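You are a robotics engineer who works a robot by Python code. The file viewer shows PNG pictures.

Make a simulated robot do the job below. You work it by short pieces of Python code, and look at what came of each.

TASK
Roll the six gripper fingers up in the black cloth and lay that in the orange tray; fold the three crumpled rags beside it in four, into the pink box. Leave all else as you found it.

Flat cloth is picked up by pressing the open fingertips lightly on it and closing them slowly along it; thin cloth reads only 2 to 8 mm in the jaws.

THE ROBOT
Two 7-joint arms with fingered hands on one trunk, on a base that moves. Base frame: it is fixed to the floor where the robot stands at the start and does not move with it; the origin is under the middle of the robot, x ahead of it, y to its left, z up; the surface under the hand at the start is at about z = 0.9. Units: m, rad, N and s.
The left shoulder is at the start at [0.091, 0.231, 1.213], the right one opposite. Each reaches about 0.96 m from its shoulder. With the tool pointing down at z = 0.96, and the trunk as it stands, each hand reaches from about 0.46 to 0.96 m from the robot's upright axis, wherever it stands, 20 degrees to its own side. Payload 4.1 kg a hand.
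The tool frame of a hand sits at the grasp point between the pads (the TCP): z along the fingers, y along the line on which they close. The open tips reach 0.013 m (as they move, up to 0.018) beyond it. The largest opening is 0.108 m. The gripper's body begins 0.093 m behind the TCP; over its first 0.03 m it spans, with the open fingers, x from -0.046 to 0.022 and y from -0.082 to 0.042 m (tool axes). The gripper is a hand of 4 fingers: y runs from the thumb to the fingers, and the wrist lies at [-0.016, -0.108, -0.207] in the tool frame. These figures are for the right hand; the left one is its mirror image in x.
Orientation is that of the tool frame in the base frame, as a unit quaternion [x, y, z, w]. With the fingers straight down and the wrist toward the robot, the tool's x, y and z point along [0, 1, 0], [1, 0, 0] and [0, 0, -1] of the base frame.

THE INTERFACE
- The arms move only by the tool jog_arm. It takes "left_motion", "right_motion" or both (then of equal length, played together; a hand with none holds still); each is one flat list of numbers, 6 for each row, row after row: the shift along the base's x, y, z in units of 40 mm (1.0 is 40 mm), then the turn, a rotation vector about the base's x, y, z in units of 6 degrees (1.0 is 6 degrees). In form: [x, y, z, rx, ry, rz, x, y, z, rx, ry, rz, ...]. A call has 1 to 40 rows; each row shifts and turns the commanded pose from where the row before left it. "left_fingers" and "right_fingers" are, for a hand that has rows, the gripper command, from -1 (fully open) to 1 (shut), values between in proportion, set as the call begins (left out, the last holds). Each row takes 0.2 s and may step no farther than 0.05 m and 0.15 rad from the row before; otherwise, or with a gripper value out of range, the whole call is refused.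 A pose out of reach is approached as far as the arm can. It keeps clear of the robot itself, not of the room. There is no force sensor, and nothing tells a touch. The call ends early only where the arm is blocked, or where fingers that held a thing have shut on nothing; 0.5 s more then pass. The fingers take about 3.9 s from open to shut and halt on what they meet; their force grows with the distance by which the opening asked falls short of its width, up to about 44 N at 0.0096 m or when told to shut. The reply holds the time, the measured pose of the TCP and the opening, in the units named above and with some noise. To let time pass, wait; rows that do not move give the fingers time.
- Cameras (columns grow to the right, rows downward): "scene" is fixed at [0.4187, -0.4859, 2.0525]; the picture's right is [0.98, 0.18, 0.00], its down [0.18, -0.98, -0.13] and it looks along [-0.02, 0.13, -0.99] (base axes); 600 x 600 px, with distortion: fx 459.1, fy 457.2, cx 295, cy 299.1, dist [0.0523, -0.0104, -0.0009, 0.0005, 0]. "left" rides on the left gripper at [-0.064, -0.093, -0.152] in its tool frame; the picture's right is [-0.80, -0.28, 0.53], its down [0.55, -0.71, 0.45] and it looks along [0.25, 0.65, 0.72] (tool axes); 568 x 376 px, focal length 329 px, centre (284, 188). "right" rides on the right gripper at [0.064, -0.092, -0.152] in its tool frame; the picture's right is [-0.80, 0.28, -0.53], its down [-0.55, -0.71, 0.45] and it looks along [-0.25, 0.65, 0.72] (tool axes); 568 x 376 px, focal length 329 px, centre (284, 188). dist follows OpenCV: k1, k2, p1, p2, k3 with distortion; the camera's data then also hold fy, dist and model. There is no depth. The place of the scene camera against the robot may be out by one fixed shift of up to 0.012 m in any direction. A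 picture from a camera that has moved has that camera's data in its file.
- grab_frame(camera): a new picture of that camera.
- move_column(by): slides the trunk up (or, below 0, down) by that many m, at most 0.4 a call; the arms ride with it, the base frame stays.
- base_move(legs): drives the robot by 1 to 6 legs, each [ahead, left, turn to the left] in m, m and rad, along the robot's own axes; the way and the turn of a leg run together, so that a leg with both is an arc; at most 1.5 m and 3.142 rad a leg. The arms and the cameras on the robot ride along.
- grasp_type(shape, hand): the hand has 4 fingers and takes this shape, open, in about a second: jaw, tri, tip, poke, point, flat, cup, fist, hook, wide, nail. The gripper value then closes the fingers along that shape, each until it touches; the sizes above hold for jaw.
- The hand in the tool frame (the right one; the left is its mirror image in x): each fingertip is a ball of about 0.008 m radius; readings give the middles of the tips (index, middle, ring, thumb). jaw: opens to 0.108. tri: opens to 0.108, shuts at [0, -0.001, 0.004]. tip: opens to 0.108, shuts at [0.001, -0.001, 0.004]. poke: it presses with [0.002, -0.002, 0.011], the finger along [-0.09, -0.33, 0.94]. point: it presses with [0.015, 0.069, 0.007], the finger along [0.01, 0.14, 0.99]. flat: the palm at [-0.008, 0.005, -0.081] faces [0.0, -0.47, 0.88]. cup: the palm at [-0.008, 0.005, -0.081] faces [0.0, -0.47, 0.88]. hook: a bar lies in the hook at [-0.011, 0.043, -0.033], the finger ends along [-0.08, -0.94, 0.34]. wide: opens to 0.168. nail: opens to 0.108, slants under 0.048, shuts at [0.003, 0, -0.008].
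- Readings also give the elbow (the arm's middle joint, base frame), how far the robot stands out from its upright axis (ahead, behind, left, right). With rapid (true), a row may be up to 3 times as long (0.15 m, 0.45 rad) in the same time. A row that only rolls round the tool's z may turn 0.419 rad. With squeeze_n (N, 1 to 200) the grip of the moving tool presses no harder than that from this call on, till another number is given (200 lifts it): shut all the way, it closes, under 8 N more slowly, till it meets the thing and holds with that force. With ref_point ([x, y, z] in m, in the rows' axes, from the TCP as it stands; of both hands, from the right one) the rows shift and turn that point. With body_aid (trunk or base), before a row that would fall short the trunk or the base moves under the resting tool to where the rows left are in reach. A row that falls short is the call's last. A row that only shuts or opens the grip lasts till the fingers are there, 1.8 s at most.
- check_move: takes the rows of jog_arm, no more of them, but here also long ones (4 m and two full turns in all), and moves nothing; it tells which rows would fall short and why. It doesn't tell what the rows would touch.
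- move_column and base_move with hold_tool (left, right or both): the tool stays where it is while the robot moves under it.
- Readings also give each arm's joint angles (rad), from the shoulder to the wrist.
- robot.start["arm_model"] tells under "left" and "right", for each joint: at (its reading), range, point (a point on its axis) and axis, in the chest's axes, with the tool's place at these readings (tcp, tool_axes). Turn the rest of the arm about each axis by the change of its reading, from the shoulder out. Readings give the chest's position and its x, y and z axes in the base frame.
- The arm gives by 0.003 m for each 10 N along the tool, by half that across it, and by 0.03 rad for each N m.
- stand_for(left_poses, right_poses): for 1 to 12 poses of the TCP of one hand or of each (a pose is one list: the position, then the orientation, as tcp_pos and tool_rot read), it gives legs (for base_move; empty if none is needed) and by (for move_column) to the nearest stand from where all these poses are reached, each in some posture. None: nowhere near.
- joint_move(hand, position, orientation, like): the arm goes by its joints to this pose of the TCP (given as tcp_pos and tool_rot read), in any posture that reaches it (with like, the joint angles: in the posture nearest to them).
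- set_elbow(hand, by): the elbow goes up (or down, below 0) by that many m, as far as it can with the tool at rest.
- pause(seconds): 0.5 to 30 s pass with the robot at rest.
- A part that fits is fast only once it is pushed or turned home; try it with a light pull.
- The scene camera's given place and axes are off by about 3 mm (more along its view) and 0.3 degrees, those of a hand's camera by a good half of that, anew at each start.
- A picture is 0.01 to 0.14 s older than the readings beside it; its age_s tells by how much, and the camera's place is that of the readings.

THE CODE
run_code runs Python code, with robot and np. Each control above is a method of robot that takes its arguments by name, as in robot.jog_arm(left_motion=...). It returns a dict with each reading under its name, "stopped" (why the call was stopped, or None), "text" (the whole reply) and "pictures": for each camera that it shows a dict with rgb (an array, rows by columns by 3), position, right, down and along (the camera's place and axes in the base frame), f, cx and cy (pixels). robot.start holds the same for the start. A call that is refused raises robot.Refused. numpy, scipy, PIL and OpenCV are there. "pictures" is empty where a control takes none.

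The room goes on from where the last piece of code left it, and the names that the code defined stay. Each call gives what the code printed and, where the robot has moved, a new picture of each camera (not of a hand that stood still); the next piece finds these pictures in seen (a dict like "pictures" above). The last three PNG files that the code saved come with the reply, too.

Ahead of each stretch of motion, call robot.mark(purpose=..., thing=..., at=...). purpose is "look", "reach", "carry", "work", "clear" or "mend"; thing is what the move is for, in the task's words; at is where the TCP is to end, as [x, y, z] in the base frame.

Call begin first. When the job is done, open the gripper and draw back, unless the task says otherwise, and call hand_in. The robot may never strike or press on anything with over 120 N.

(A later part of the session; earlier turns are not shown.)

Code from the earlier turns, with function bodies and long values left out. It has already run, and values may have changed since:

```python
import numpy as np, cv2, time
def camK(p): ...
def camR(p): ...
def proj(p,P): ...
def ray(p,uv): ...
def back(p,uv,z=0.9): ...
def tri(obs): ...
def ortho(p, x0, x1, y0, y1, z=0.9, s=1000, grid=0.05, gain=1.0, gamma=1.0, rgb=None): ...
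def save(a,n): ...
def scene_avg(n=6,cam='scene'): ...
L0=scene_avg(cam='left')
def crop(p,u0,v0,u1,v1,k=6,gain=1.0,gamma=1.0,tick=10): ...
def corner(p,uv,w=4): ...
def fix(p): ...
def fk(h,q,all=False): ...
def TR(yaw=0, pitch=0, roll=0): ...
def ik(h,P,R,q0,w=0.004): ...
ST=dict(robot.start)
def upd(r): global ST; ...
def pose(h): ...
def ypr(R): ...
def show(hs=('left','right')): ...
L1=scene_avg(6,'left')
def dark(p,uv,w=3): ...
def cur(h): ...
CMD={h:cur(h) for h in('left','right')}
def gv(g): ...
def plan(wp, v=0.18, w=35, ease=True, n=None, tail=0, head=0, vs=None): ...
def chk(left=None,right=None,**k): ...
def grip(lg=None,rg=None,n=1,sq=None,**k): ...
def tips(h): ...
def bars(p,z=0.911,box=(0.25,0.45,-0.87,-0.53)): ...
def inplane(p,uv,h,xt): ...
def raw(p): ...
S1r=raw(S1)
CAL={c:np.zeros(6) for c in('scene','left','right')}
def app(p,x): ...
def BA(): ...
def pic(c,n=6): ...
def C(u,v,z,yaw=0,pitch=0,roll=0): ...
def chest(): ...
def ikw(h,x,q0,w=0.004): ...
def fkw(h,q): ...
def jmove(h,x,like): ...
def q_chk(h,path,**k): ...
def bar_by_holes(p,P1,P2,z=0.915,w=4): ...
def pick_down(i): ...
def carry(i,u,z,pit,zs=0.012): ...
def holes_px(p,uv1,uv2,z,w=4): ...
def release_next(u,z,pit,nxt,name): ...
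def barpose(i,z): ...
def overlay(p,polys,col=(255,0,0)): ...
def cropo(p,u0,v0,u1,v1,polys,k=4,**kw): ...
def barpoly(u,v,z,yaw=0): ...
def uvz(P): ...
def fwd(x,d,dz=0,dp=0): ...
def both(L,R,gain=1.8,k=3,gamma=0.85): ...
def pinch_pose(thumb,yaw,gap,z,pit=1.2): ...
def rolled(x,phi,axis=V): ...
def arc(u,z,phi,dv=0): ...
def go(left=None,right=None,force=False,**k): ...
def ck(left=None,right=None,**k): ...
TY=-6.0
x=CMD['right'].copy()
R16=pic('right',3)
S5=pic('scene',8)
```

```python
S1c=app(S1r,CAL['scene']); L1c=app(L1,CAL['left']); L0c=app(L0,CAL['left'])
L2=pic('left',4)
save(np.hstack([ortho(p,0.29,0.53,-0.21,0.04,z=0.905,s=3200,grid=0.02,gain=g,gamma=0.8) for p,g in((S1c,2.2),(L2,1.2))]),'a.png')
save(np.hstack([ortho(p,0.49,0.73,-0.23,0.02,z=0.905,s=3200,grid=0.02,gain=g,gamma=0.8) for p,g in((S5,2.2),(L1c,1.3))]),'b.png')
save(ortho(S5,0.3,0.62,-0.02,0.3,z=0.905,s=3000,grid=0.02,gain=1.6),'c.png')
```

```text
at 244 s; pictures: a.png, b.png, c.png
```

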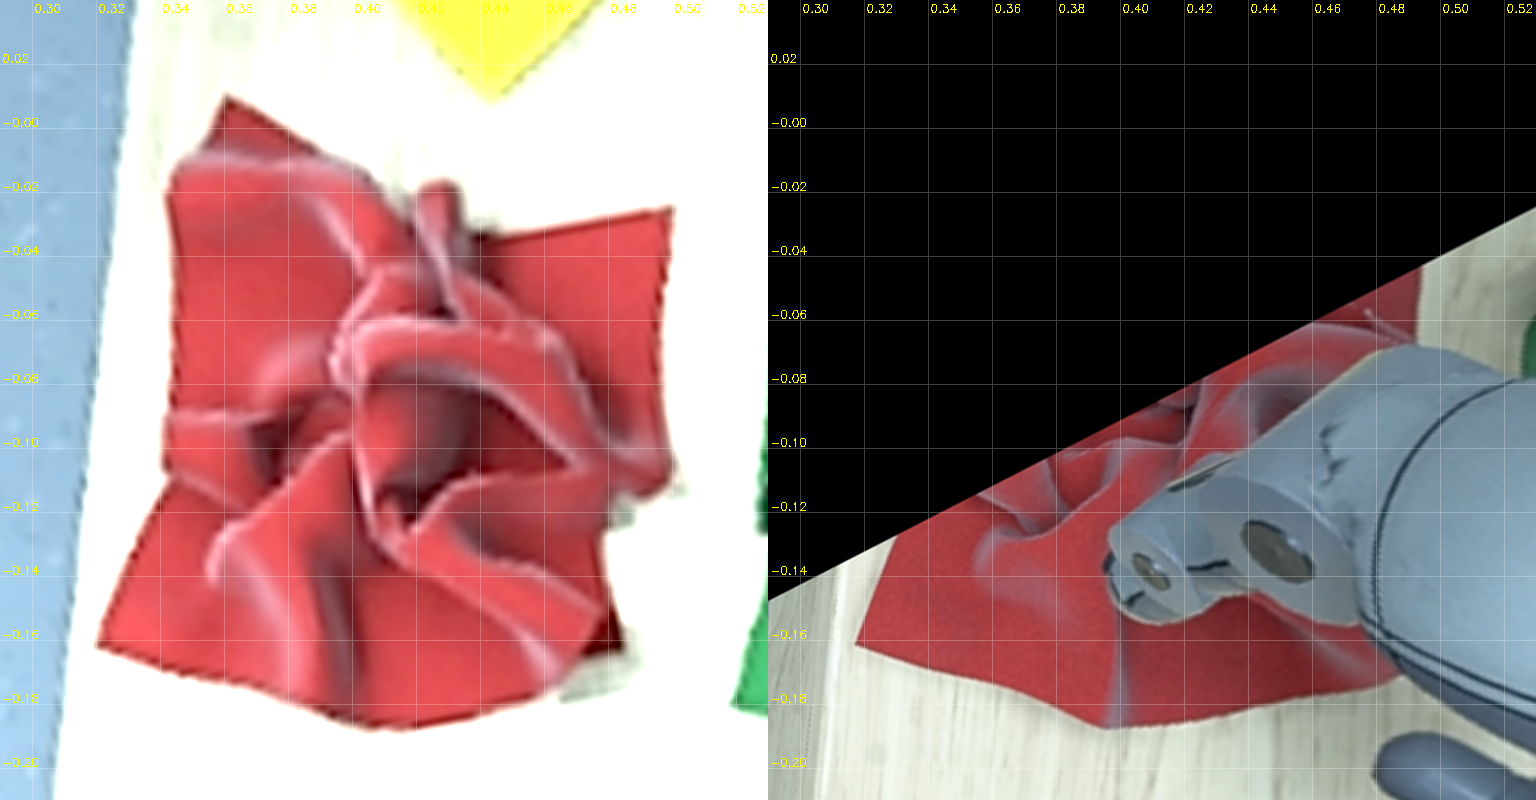

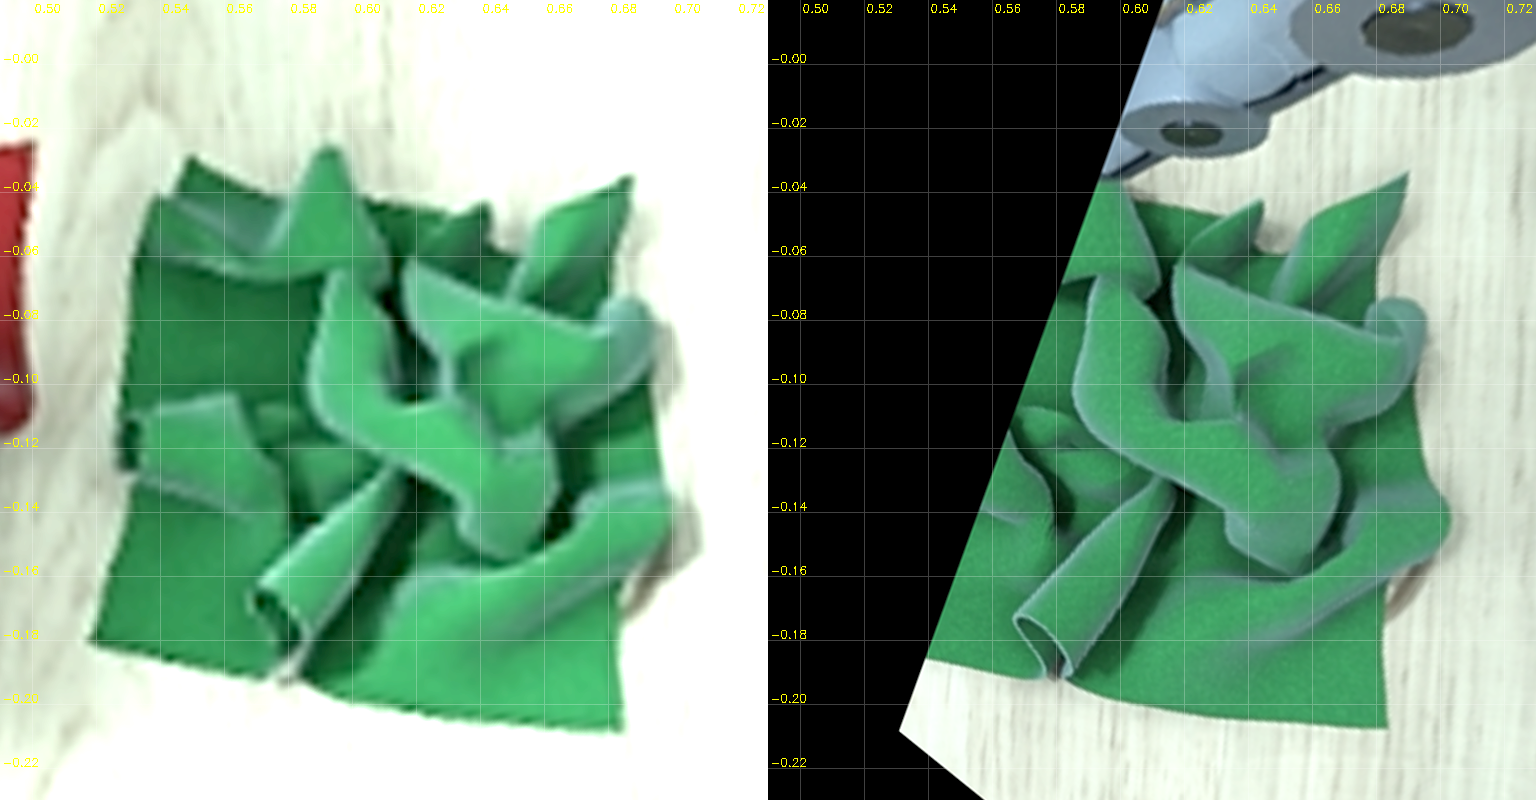

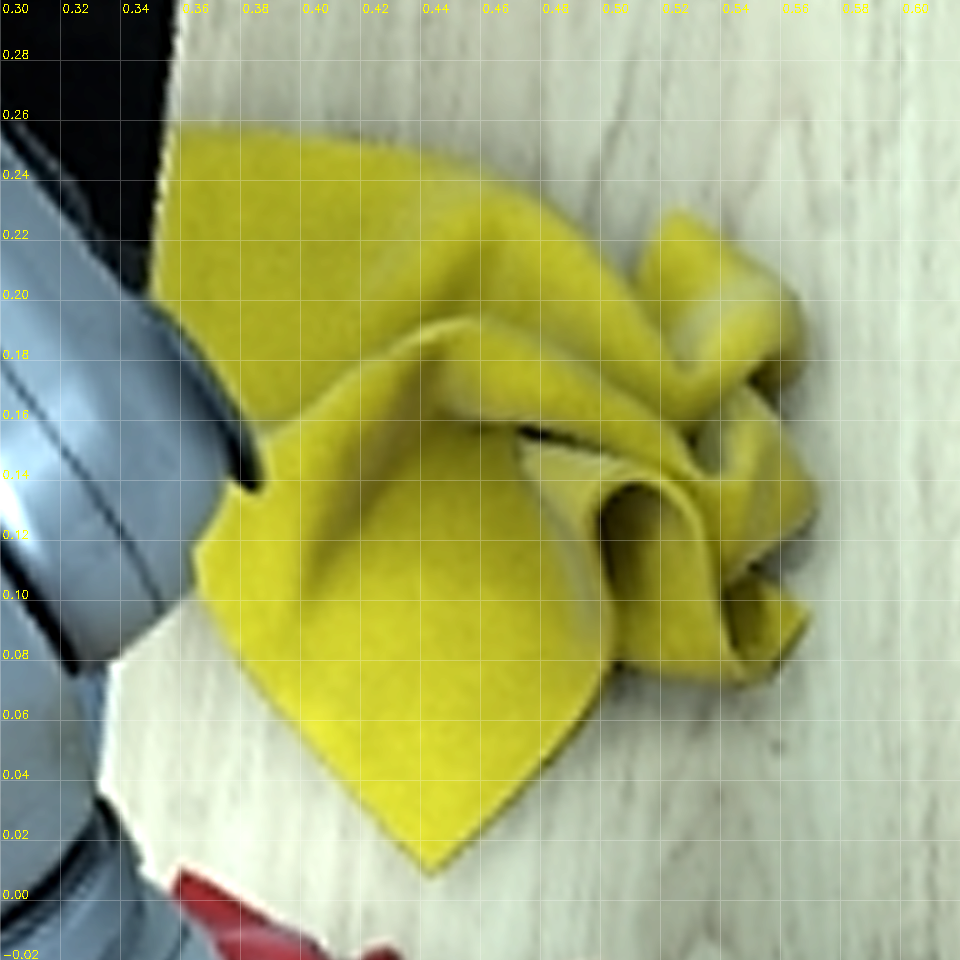

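```python
print(back(S5,[(241,129),(266,48),(0,62)],0.0))
robot.mark(purpose='reach',thing='near corners of the red rag',at=[0.345,-0.147,0.913])
r=upd(robot.base_move(legs=[[-0.03,0.27,0]],hold_tool='left'))
show(); print(ST['stands out'])
CMD['left']=cur('left');CMD['right']=cur('right')
S5=pic('scene',8);L2=pic('left',3);R16=pic('right',3)
save(ortho(S5,0.22,0.5,-0.88,-0.5,z=0.92,s=2200,grid=0.02,gain=2.5,gamma=0.8),'b.png')
print(back(L2,[corner(L2,proj(L2,(0.3175,-0.1615,0.902))[0],5)],0.902))
```

```text
[[-0.0272  0.5165  0.    ]
 [ 0.0124  0.9364  0.    ]
 [-1.1984  0.6209  0.    ]]
left [0.3698, -0.1682, 1.0198] [-42.2  -0.2  -0.2] gap 0.044 q [2.063, 0.677, -1.89, 1.822, -1.681, 0.578, -2.157] elb [0.243, 0.191, 1.41]
right [0.3447, -0.3959, 1.0112] [  1.8 -10.6  -0.3] gap 0.0718 q [2.142, 1.504, -2.36, 2.454, 1.073, -0.853, 1.45] elb [0.069, -0.644, 1.387]
t 250.0 stopped None base [-0.1734, -0.1074, 0.017] chest [-0.1668, -0.1045, 1.1882]
[0.6, 0.29, 0.36, 0.63]
[[ 0.3177 -0.1613  0.902 ]]
at 250 s; pictures: scene, right, b.png
```

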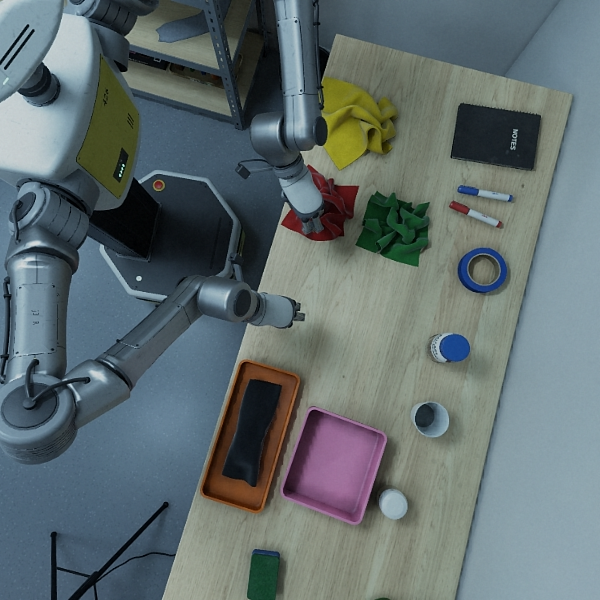

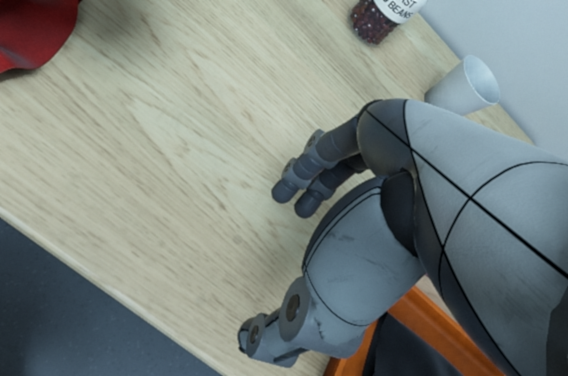

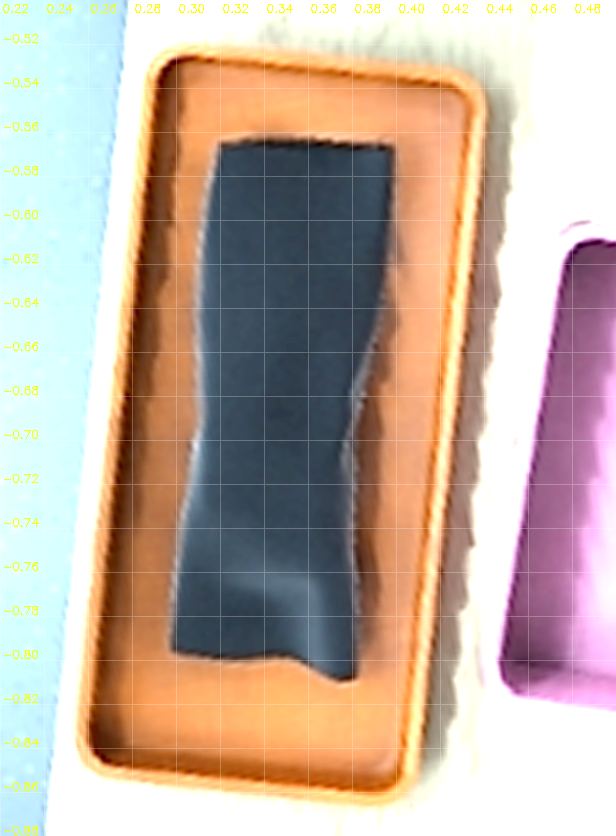

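```python
a=pinch_pose((0.361,0.002),-80,0.032,0.975,0); b=pinch_pose((0.327,-0.157),22,0.032,0.975,0.5)
pl=[[0.375,-0.07,1.01,-55,0,0],a]; pr=[[0.345,-0.26,1.005,12,-4,0],b]
a2=a.copy();a2[2]=0.913;b2=b.copy();b2[2]=0.913
print(ck(left=pl+[a2],right=pr+[b2],v=0.1,w=20))
go(left=pl,right=pr,lg=0.032,rg=0.032,v=0.1,w=18)
show()
L2=pic('left',4);R16=pic('right',4)
save(np.hstack([crop(L2,168,76,468,376,k=3,tick=20,gain=1.3),crop(R16,100,76,400,376,k=3,tick=20,gain=1.3)]),'a.png')
save(np.hstack([ortho(p,0.29,0.45,-0.21,0.04,z=0.903,s=3400,grid=0.02,gain=1.3) for p in(L2,R16)]),'b.png')
```

```text
(18, 'left hand would fall short: row 10, 11, 12, 13, 14 (row 10: joint 7 at its end (1 is at the shoulder); short by 0.011 m and 0.087 rad; another posture')
Traceback (most recent call last):
  File "code88", line 6, in <module>
    go(left=pl,right=pr,lg=0.032,rg=0.032,v=0.1,w=18)
    ~~^^^^^^^^^^^^^^^^^^^^^^^^^^^^^^^^^^^^^^^^^^^^^^^
  File "code75", line 8, in go
    if 'every row is in reach' not in t and not force: raise Exception(t)
                                                       ^^^^^^^^^^^^^^^^^^
Exception: left hand would fall short: row 10, 11, 12, 13, 14, 15 (row 10: joint 7 at its end (1 is at the shoulder); short by 0.008 m and 0.052 rad; another posture of the arm reaches the last pose; with body_aid the robot looks for a place from which the rows are in reach)
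left fingertips at the last pose, as now bent (base frame): [[0.361, -0.052, 0.971], [0.379, -0.048, 0.971], [0.39, -0.008, 1.035], [0.362, 0.011, 0.972]]
right fingertips at the last pose, as now bent (base frame): [[0.387, -0.122, 0.972], [0.394, -0.139, 0.972], [0.352, -0.175, 1.035], [0.311, -0.168, 0.972]]
at 250 s; pictures: scene
```

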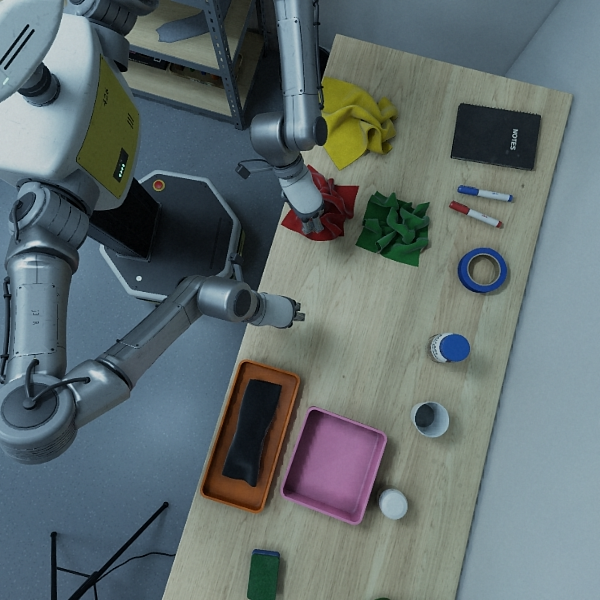

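```python
def cands():
    for yw in(-80,-72,-62):
        a=pinch_pose((0.361,0.002),yw,0.032,0.97,0); a2=a.copy();a2[2]=0.913
        for mid in([0.37,-0.09,1.0,-55,0,0],[0.37,-0.09,1.0,-55,12,0],[0.36,-0.09,0.99,-60,10,12],[0.36,-0.12,0.99,-70,10,10],[0.37,-0.06,0.975,-50,0,0]):
            yield yw,mid,[mid,a,a2]
for yw,mid,p in cands(): print(yw,mid,ck(left=p,v=0.08,w=14)[1][:70])
```

```text
-80 [0.37, -0.09, 1.0, -55, 0, 0] left hand would fall short: row 8, 9, 10, 11, 12, 13, 14 (row 8: joint
-80 [0.37, -0.09, 1.0, -55, 12, 0] every row is in reach
-80 [0.36, -0.09, 0.99, -60, 10, 12] every row is in reach
-80 [0.36, -0.12, 0.99, -70, 10, 10] every row is in reach
-80 [0.37, -0.06, 0.975, -50, 0, 0] every row is in reach
-72 [0.37, -0.09, 1.0, -55, 0, 0] left hand would fall short: row 8, 9, 10, 11, 12 (row 8: joint 7 at it
-72 [0.37, -0.09, 1.0, -55, 12, 0] every row is in reach
-72 [0.36, -0.09, 0.99, -60, 10, 12] every row is in reach
-72 [0.36, -0.12, 0.99, -70, 10, 10] every row is in reach
-72 [0.37, -0.06, 0.975, -50, 0, 0] every row is in reach
-62 [0.37, -0.09, 1.0, -55, 0, 0] left hand would fall short: row 9, 10 (row 9: joint 7 at its end (1 is
-62 [0.37, -0.09, 1.0, -55, 12, 0] every row is in reach
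-62 [0.36, -0.09, 0.99, -60, 10, 12] every row is in reach
-62 [0.36, -0.12, 0.99, -70, 10, 10] every row is in reach
-62 [0.37, -0.06, 0.975, -50, 0, 0] every row is in reach
at 250 s; pictures: scene
```

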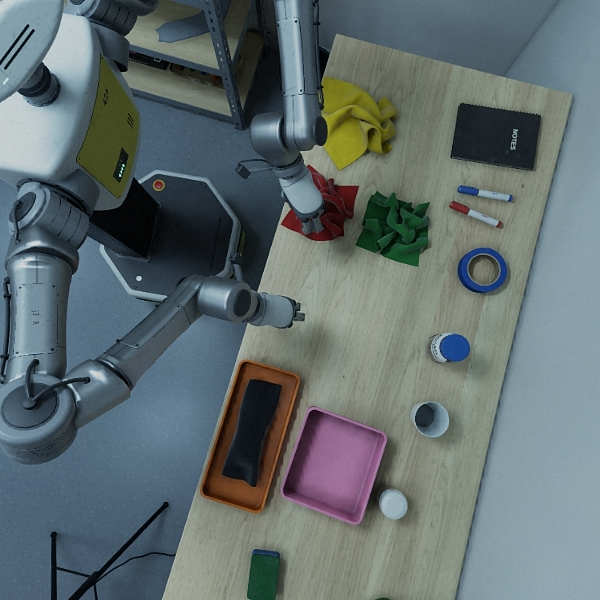

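```python
a=pinch_pose((0.361,0.002),-78,0.032,0.975,0); b=pinch_pose((0.327,-0.157),22,0.032,0.975,0.5)
pl=[[0.365,-0.09,1.0,-57,11,6],a]; pr=[[0.345,-0.28,1.005,12,-4,0],b]
go(left=pl,right=pr,lg=0.032,rg=0.032,v=0.1,w=16)
show()
L2=pic('left',4);R16=pic('right',4)
save(np.hstack([crop(L2,168,76,468,376,k=3,tick=20,gain=1.3),crop(R16,100,76,400,376,k=3,tick=20,gain=1.3)]),'a.png')
save(np.hstack([ortho(p,0.29,0.45,-0.21,0.04,z=0.903,s=3400,grid=0.02,gain=1.3) for p in(L2,R16)]),'b.png')
```

```text
left [0.3665, -0.0207, 0.9748, -78.0659, -0.0, 0.0] err [ 0.5  0.8 -0.2 -0.1 -0.   0. ] gap 0.0319 t 253.5
  right [0.3495, -0.1465, 0.9753, 21.762, 0.5722, -0.0275] err [ 0.2  1.5  0.3 -0.2  0.1 -0. ] gap 0.0305 t 253.5
left [0.3665, -0.0207, 0.9748] [-78.1  -0.    0. ] gap 0.0319 q [2.309, 0.616, -2.571, 1.852, -2.388, -0.422, -1.909] elb [0.203, 0.161, 1.473]
right [0.3495, -0.1465, 0.9753] [21.8  0.6 -0. ] gap 0.0305 q [1.885, 0.923, -2.066, 2.429, 0.607, -0.965, 1.941] elb [0.24, -0.495, 1.358]
t 253.5 stopped None base [-0.1734, -0.1074, 0.017] chest [-0.1659, -0.1033, 1.1886]
at 253 s; pictures: scene, right, left, a.png, b.png
```

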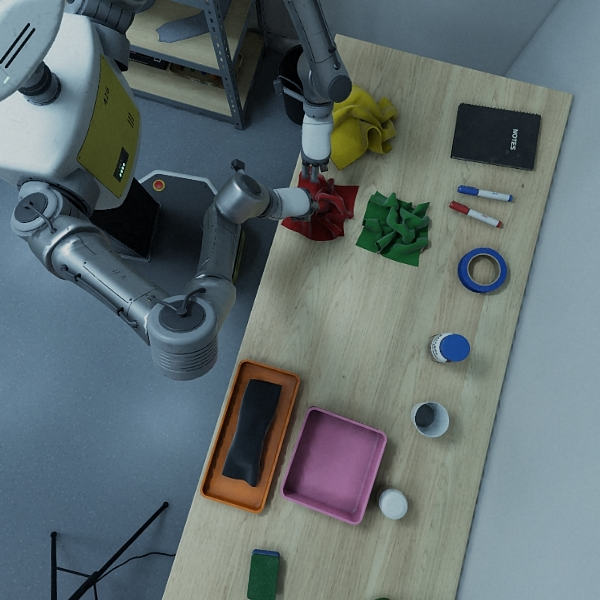

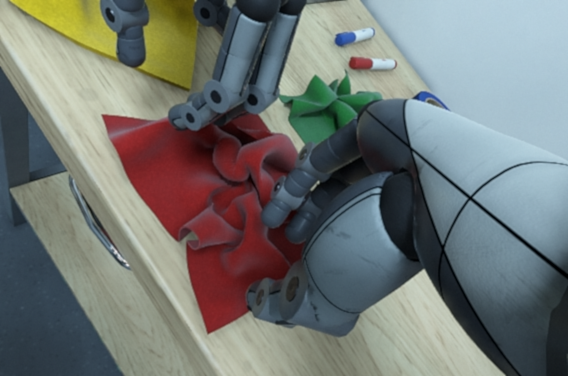

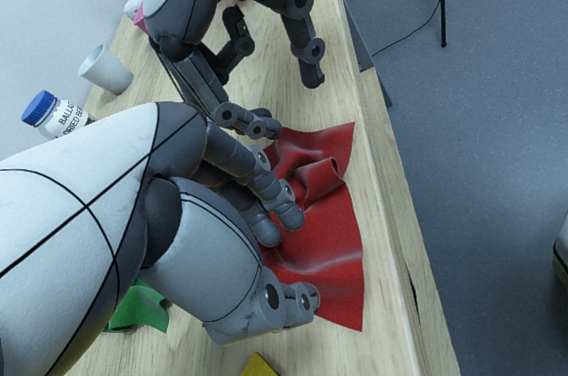

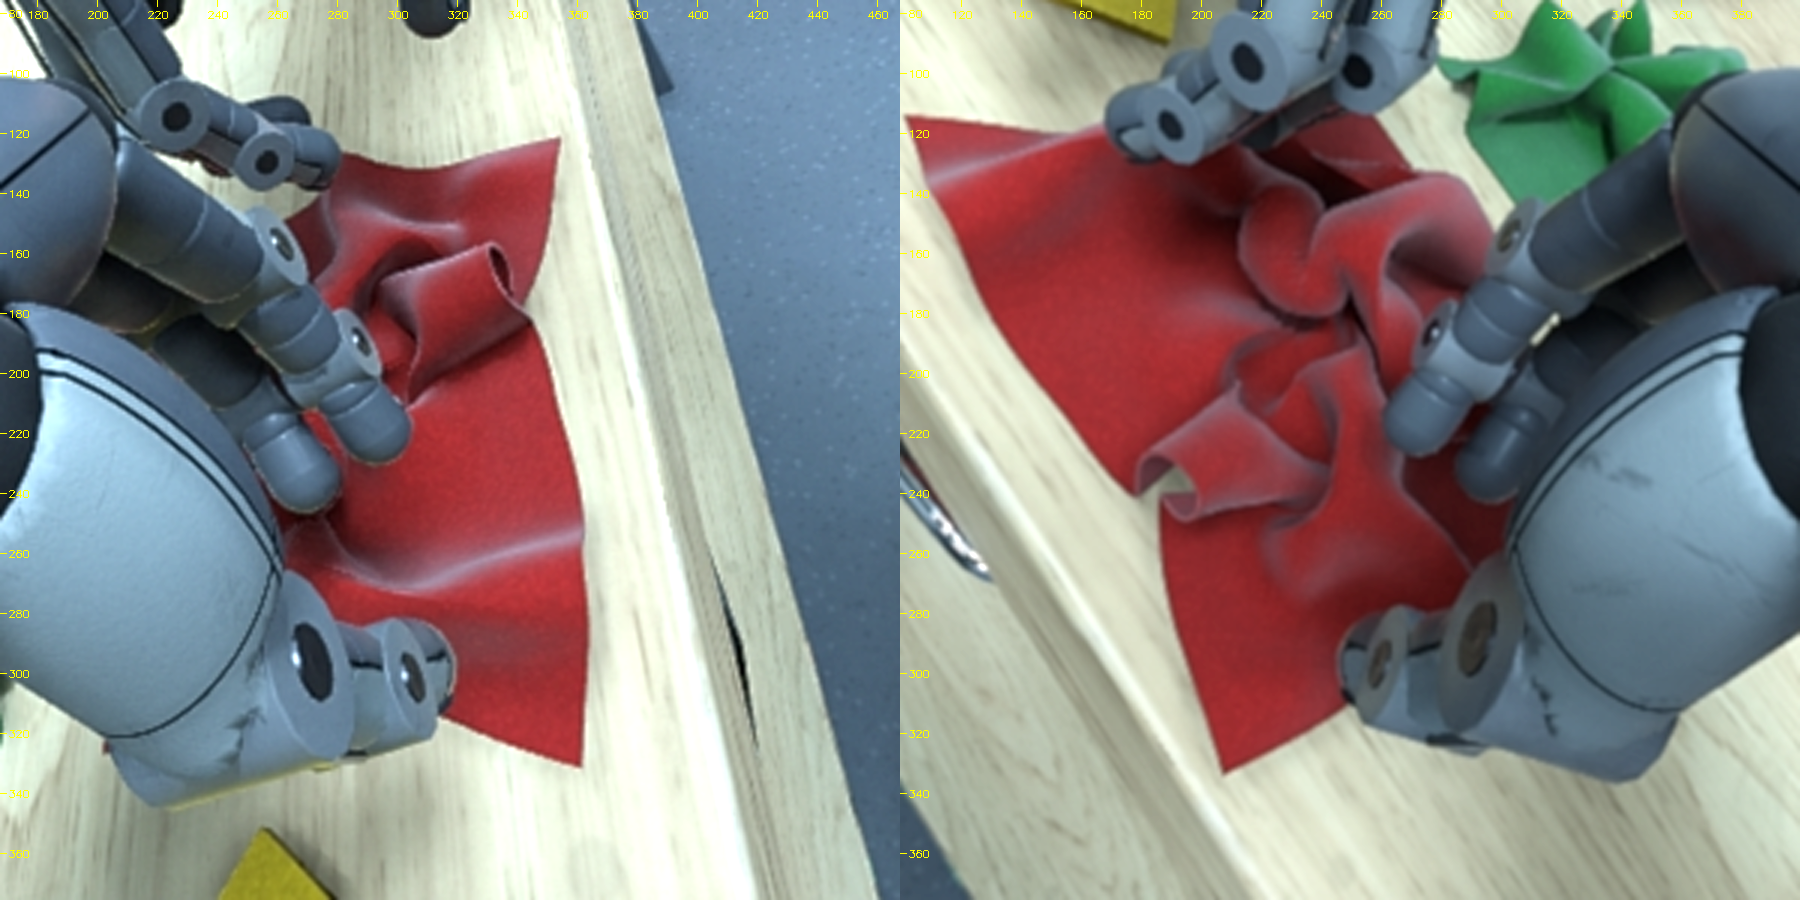

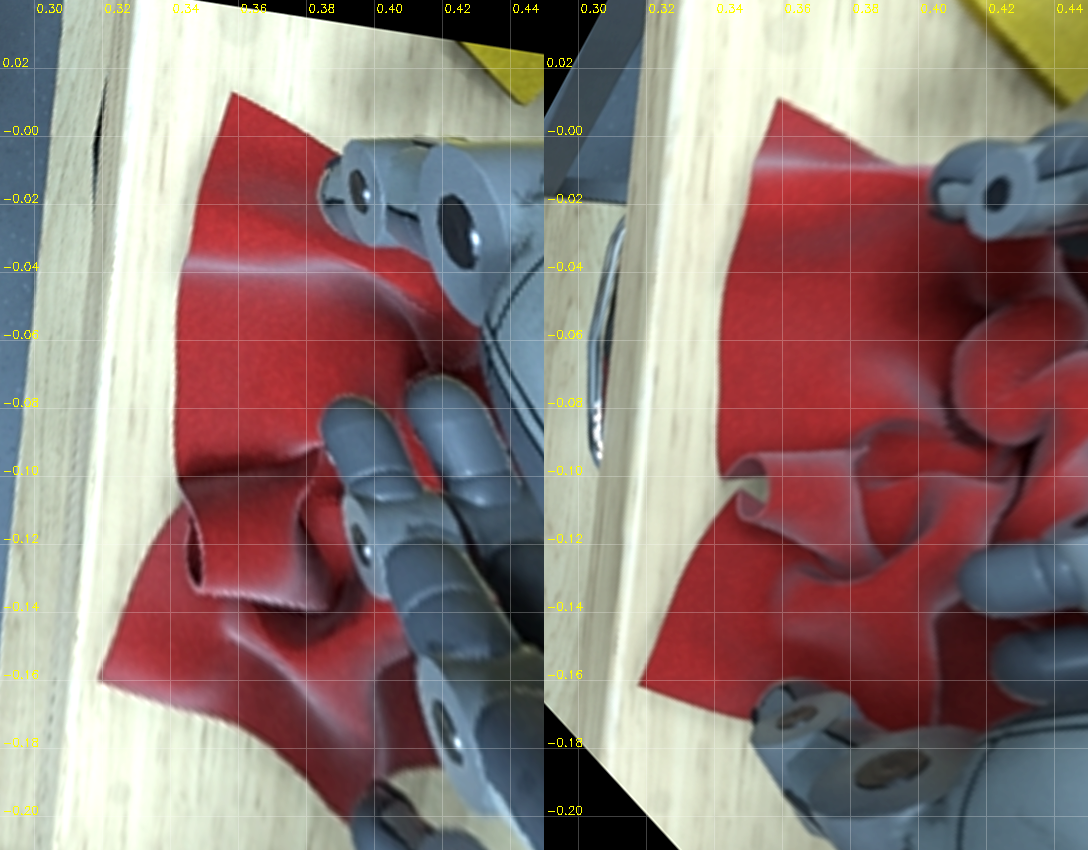

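```python
show()
ps=pic('scene',4); pl=pic('left',3); pr=pic('right',3)
save(ortho(ps,0.25,0.85,-0.6,0.35,z=0.902,s=1200,grid=0.05),'a.png')
save(ortho(pl,0.28,0.55,-0.2,0.1,z=0.902,s=3000,grid=0.02),'b.png')
save(ortho(pr,0.28,0.55,-0.25,0.05,z=0.902,s=3000,grid=0.02),'c.png')
```

```text
left [0.3665, -0.0207, 0.9748] [-78.1  -0.    0. ] gap 0.0319 q [2.309, 0.616, -2.571, 1.852, -2.388, -0.422, -1.909] elb [0.203, 0.161, 1.473]
right [0.3495, -0.1465, 0.9753] [21.8  0.6 -0. ] gap 0.0305 q [1.885, 0.923, -2.066, 2.429, 0.607, -0.965, 1.941] elb [0.24, -0.495, 1.358]
t 253.5 stopped None base [-0.1734, -0.1074, 0.017] chest [-0.1659, -0.1033, 1.1886]
at 253 s; pictures: a.png, b.png, c.png
```

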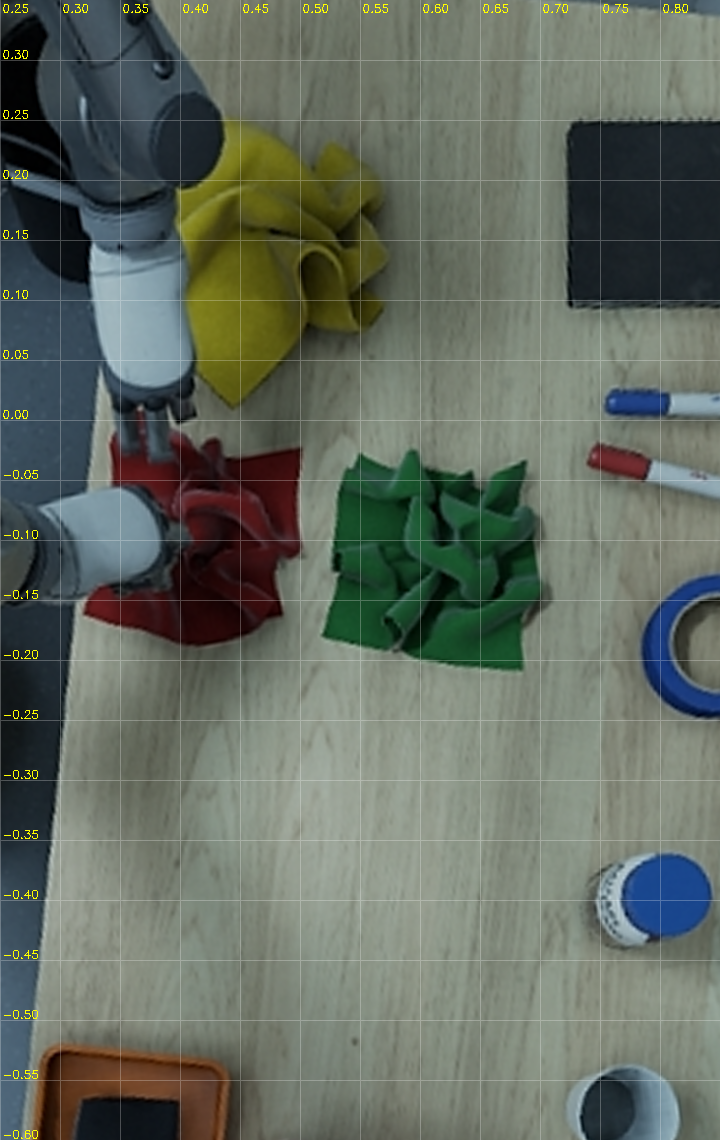

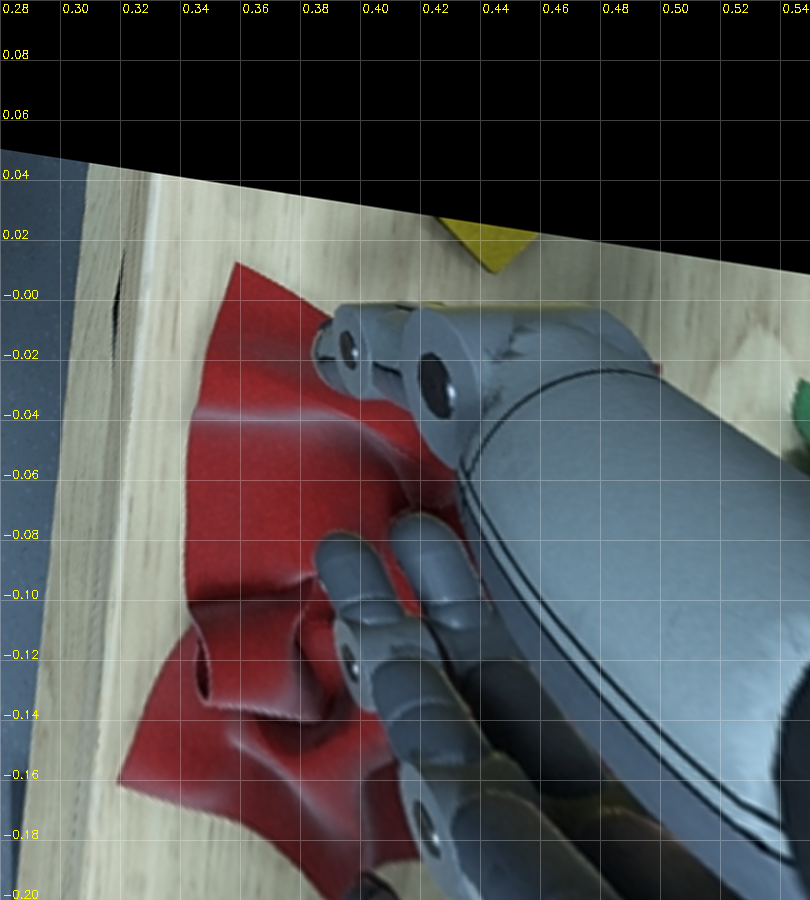

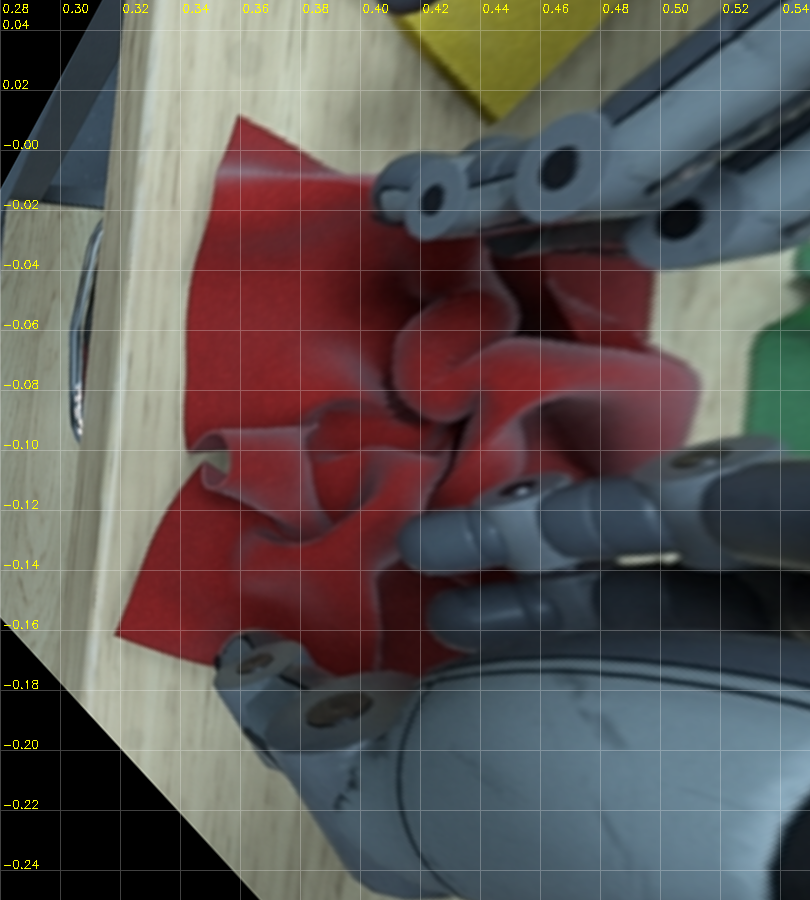

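```python
L0=pinch_pose((0.362,0.003),-78,0.032,0.9127,0.0)
R0=pinch_pose((0.327,-0.157),21.8,0.031,0.9127,0.5)
robot.mark(purpose='reach',thing='near corners of the red rag',at=[float(v) for v in L0[:3]])
r=go(left=[L0+[0,0,0.012,0,0,0],L0],right=[R0+[0,0,0.012,0,0,0],R0],vs=[0.08,0.025],tail=1)
show(); print(tips('left'),tips('right'))
pl=pic('left',2); pr=pic('right',2)
save(np.vstack([pl['rgb'],pr['rgb']]),'a.png')
```

```text
left [0.3673, -0.0199, 0.9139, -77.9521, 0.1259, 0.1019] err [0.3 0.6 1.2 0.  0.1 0.1] gap 0.0321 t 255.4
  right [0.3491, -0.1476, 0.9139, 21.762, 0.5722, -0.0275] err [ 0.3  0.7  1.2 -0.   0.1 -0. ] gap 0.0332 t 255.4
left [0.3673, -0.0199, 0.9139] [-78.    0.1   0.1] gap 0.0321 q [2.145, 0.625, -2.501, 1.824, -2.381, -0.323, -2.009] elb [0.238, 0.178, 1.422]
right [0.3491, -0.1476, 0.9139] [21.8  0.6 -0. ] gap 0.0332 q [1.731, 0.862, -2.096, 2.37, 0.438, -1.005, 1.993] elb [0.261, -0.492, 1.303]
t 255.4 stopped None base [-0.1734, -0.1074, 0.017] chest [-0.1663, -0.1033, 1.1883]
[[ 0.3624 -0.0441  0.9099]
 [ 0.3816 -0.0414  0.91  ]
 [ 0.3922 -0.0074  0.9736]
 [ 0.3648  0.0035  0.9104]] [[ 0.3669 -0.1303  0.91  ]
 [ 0.3745 -0.1476  0.9107]
 [ 0.3516 -0.1755  0.9739]
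 [ 0.3267 -0.1575  0.9111]]
at 255 s; pictures: scene, right, left, a.png
```

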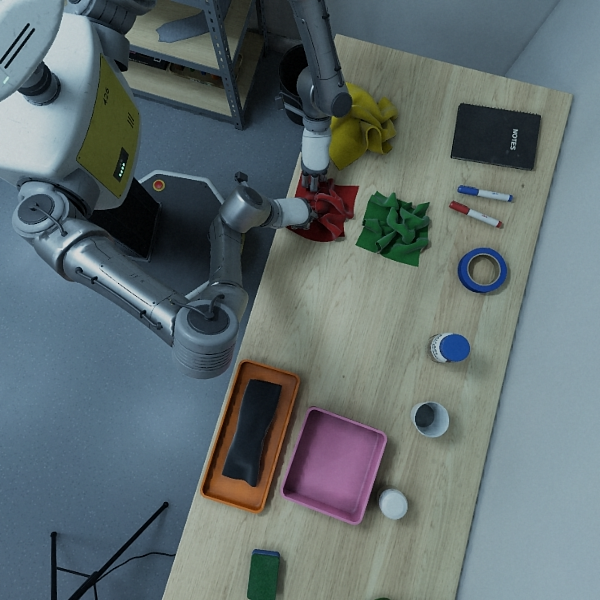

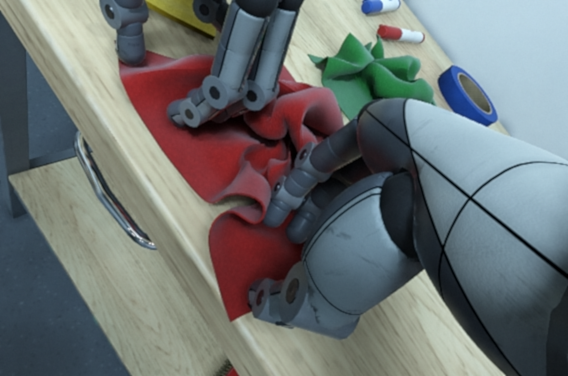

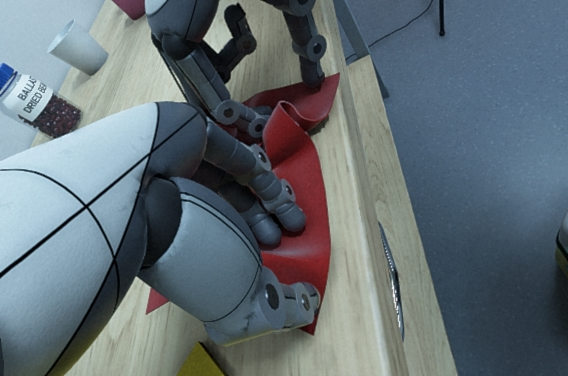

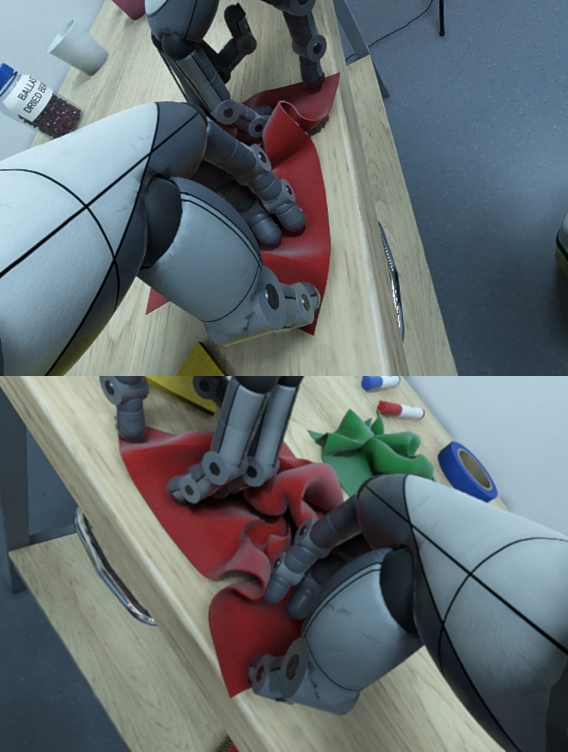

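```python
robot.mark(purpose='work',thing='pinch the near corners of the red rag',at=[0.37,-0.03,0.913])
L1=fwd(L0,0.011); R1=fwd(R0,0.011)
r=go(left=[L1],right=[R1],lg=0,rg=0,sq=15,n=6,ease=False,tail=3)
def tl(h):
    x=cur(h); T=TR(*x[3:]); return ((tips(h)-x[:3])@T).round(4).tolist()
print(tl('left')); print(tl('right'))
pl=pic('left',2); pr=pic('right',2)
save(np.vstack([crop(pl,150,150,400,370,k=3),crop(pr,150,130,400,350,k=3)]),'a.png')
```

```text
left [0.369, -0.0305, 0.9142, -78.0659, 0.0119, 0.1139] err [-0.3  0.7  1.5 -0.1  0.   0.1] gap 0.0 t 257.7
  right [0.3591, -0.143, 0.9151, 21.762, 0.5722, -0.0275] err [ 0.1  1.2  2.4 -0.   0.1 -0. ] gap 0.0 t 257.7
[[-0.0095, 0.0027, 0.0044], [0.0109, 0.0014, 0.0041], [0.0267, -0.0073, -0.0637], [-0.0012, -0.0106, 0.0044]]
[[0.0084, -0.0012, 0.003], [-0.0062, 0.0016, 0.0063], [-0.0274, -0.0073, -0.0645], [0.0014, -0.0089, 0.0048]]
at 258 s; pictures: scene, right, left, a.png
```

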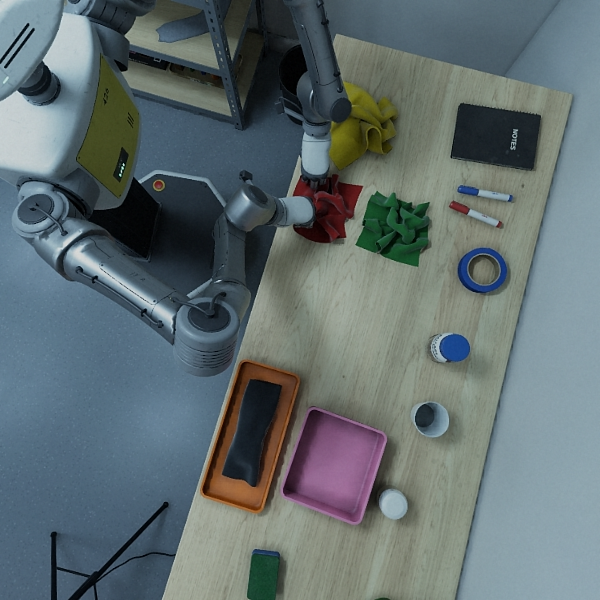

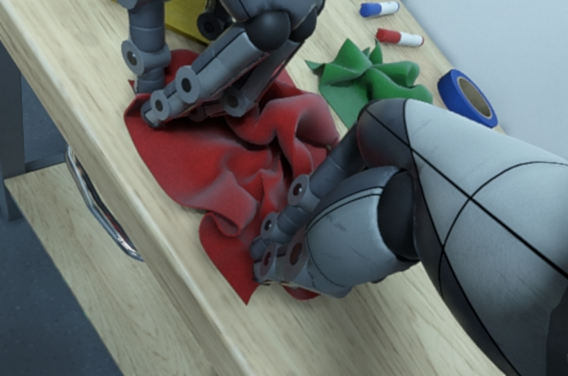

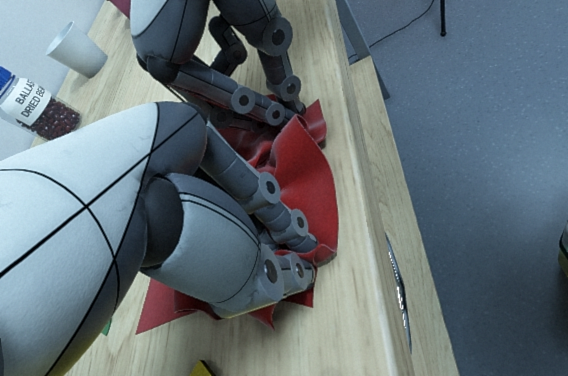

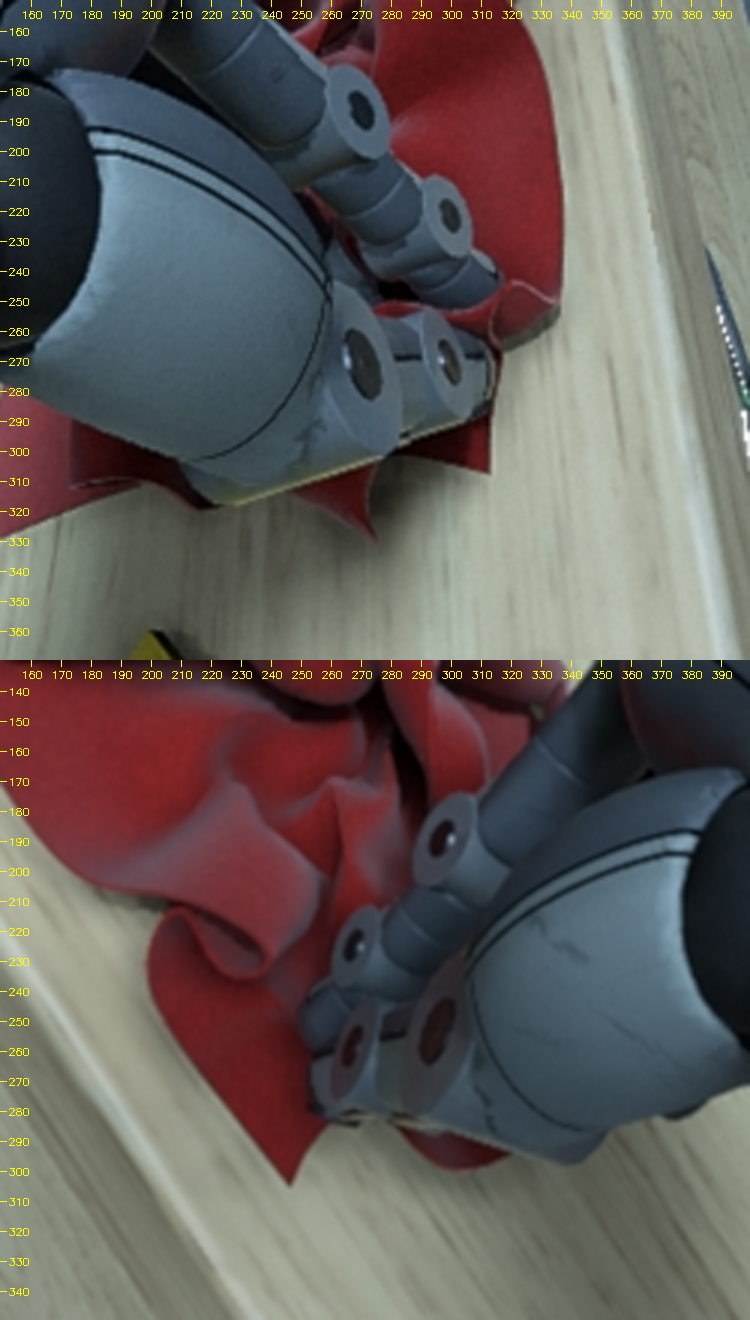

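```python
pl=pic('left',5); pr=pic('right',5)
save(crop(pl,220,60,350,170,k=7,gain=1.4),'a.png')
save(crop(pr,200,210,340,320,k=7,gain=1.4),'b.png')
print(back(pr,[(247,304),(258,286)],0.902), tips('right'))
```

```text
[[ 0.3315 -0.1523  0.902 ]
 [ 0.3436 -0.1501  0.902 ]] [[ 0.3549 -0.1356  0.9121]
 [ 0.3629 -0.1481  0.9088]
 [ 0.3619 -0.1714  0.9795]
 [ 0.3504 -0.145   0.9102]]
at 258 s; pictures: a.png, b.png
```

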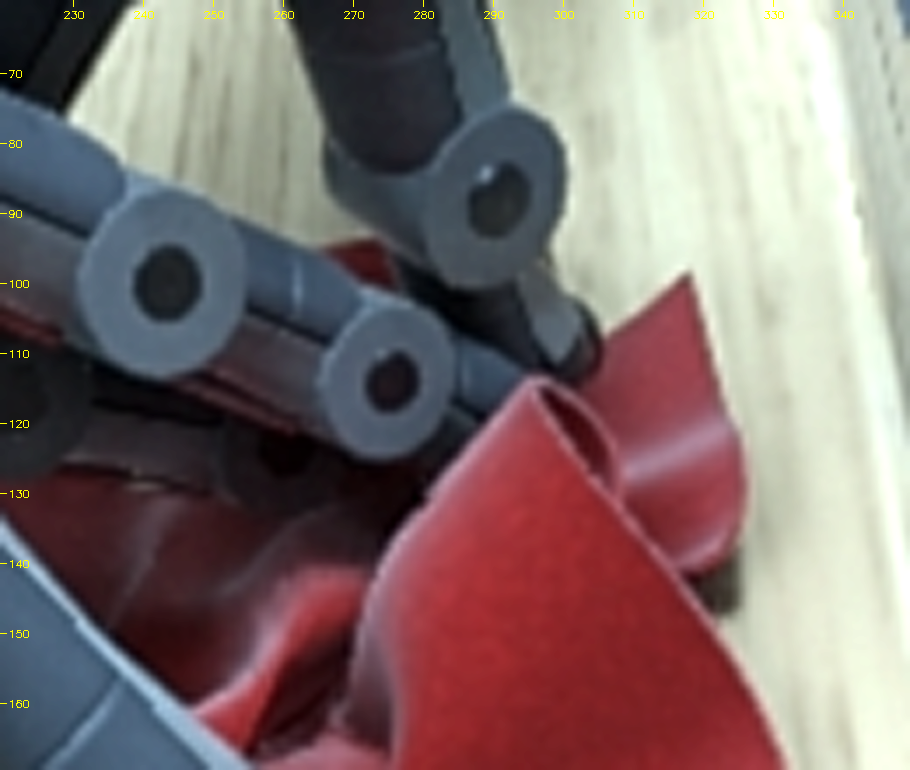

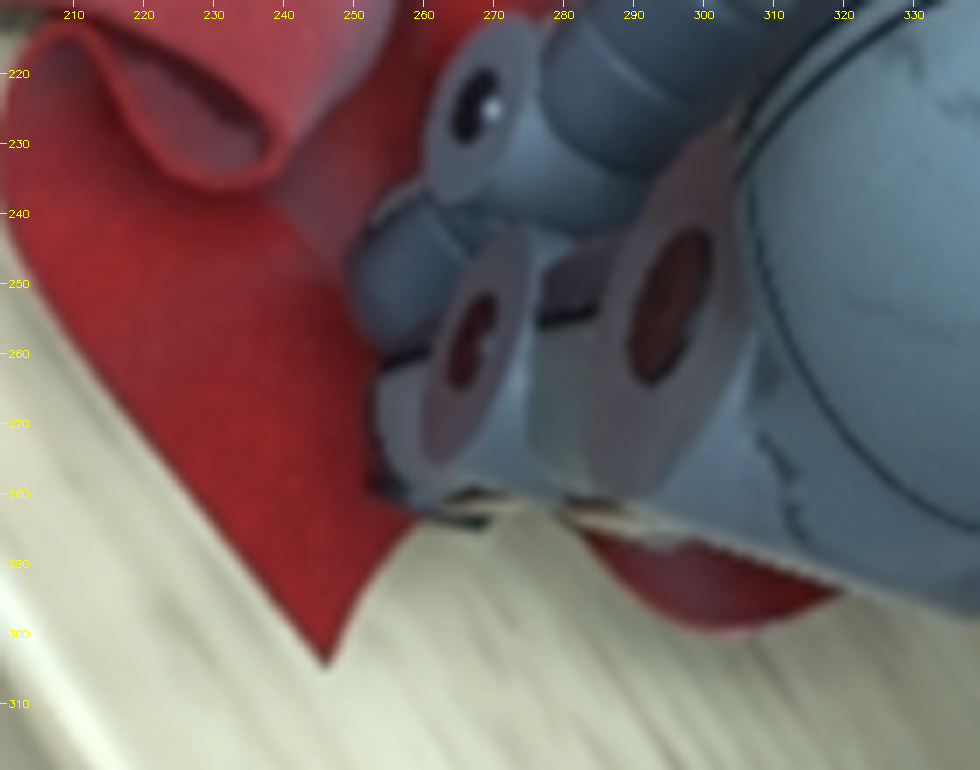

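```python
robot.mark(purpose='carry',thing='red rag by its near corners',at=[0.37,-0.03,0.95])
r=go(left=[L1+[0,0,0.035,0,0,0]],right=[R1+[0,0,0.035,0,0,0]],v=0.05,tail=0)
print(tl('left')); print(tl('right'))
pl=pic('left',2); pr=pic('right',2)
save(np.vstack([crop(pl,150,50,400,370,k=2,gain=1.3),crop(pr,100,50,350,370,k=2,gain=1.3)]),'a.png')
```

```text
left [0.3696, -0.0307, 0.9482, -78.0659, 0.0119, 0.1139] err [ 0.3  0.5  0.5 -0.1  0.   0.1] gap 0.0 t 259.6
  right [0.3589, -0.143, 0.9482, 21.7612, 0.6028, 0.1316] err [-0.1  1.2  0.5 -0.   0.1  0.1] gap 0.0 t 259.6
[[-0.011, 0.0025, 0.0041], [0.0082, 0.0028, 0.0052], [0.0272, -0.0055, -0.0705], [-0.0012, -0.0106, 0.0044]]
[[0.0092, 0.0043, 0.0032], [-0.0093, 0.0026, 0.0041], [-0.0274, -0.0073, -0.0645], [0.0017, -0.0053, 0.0033]]
at 260 s; pictures: scene, right, left, a.png
```

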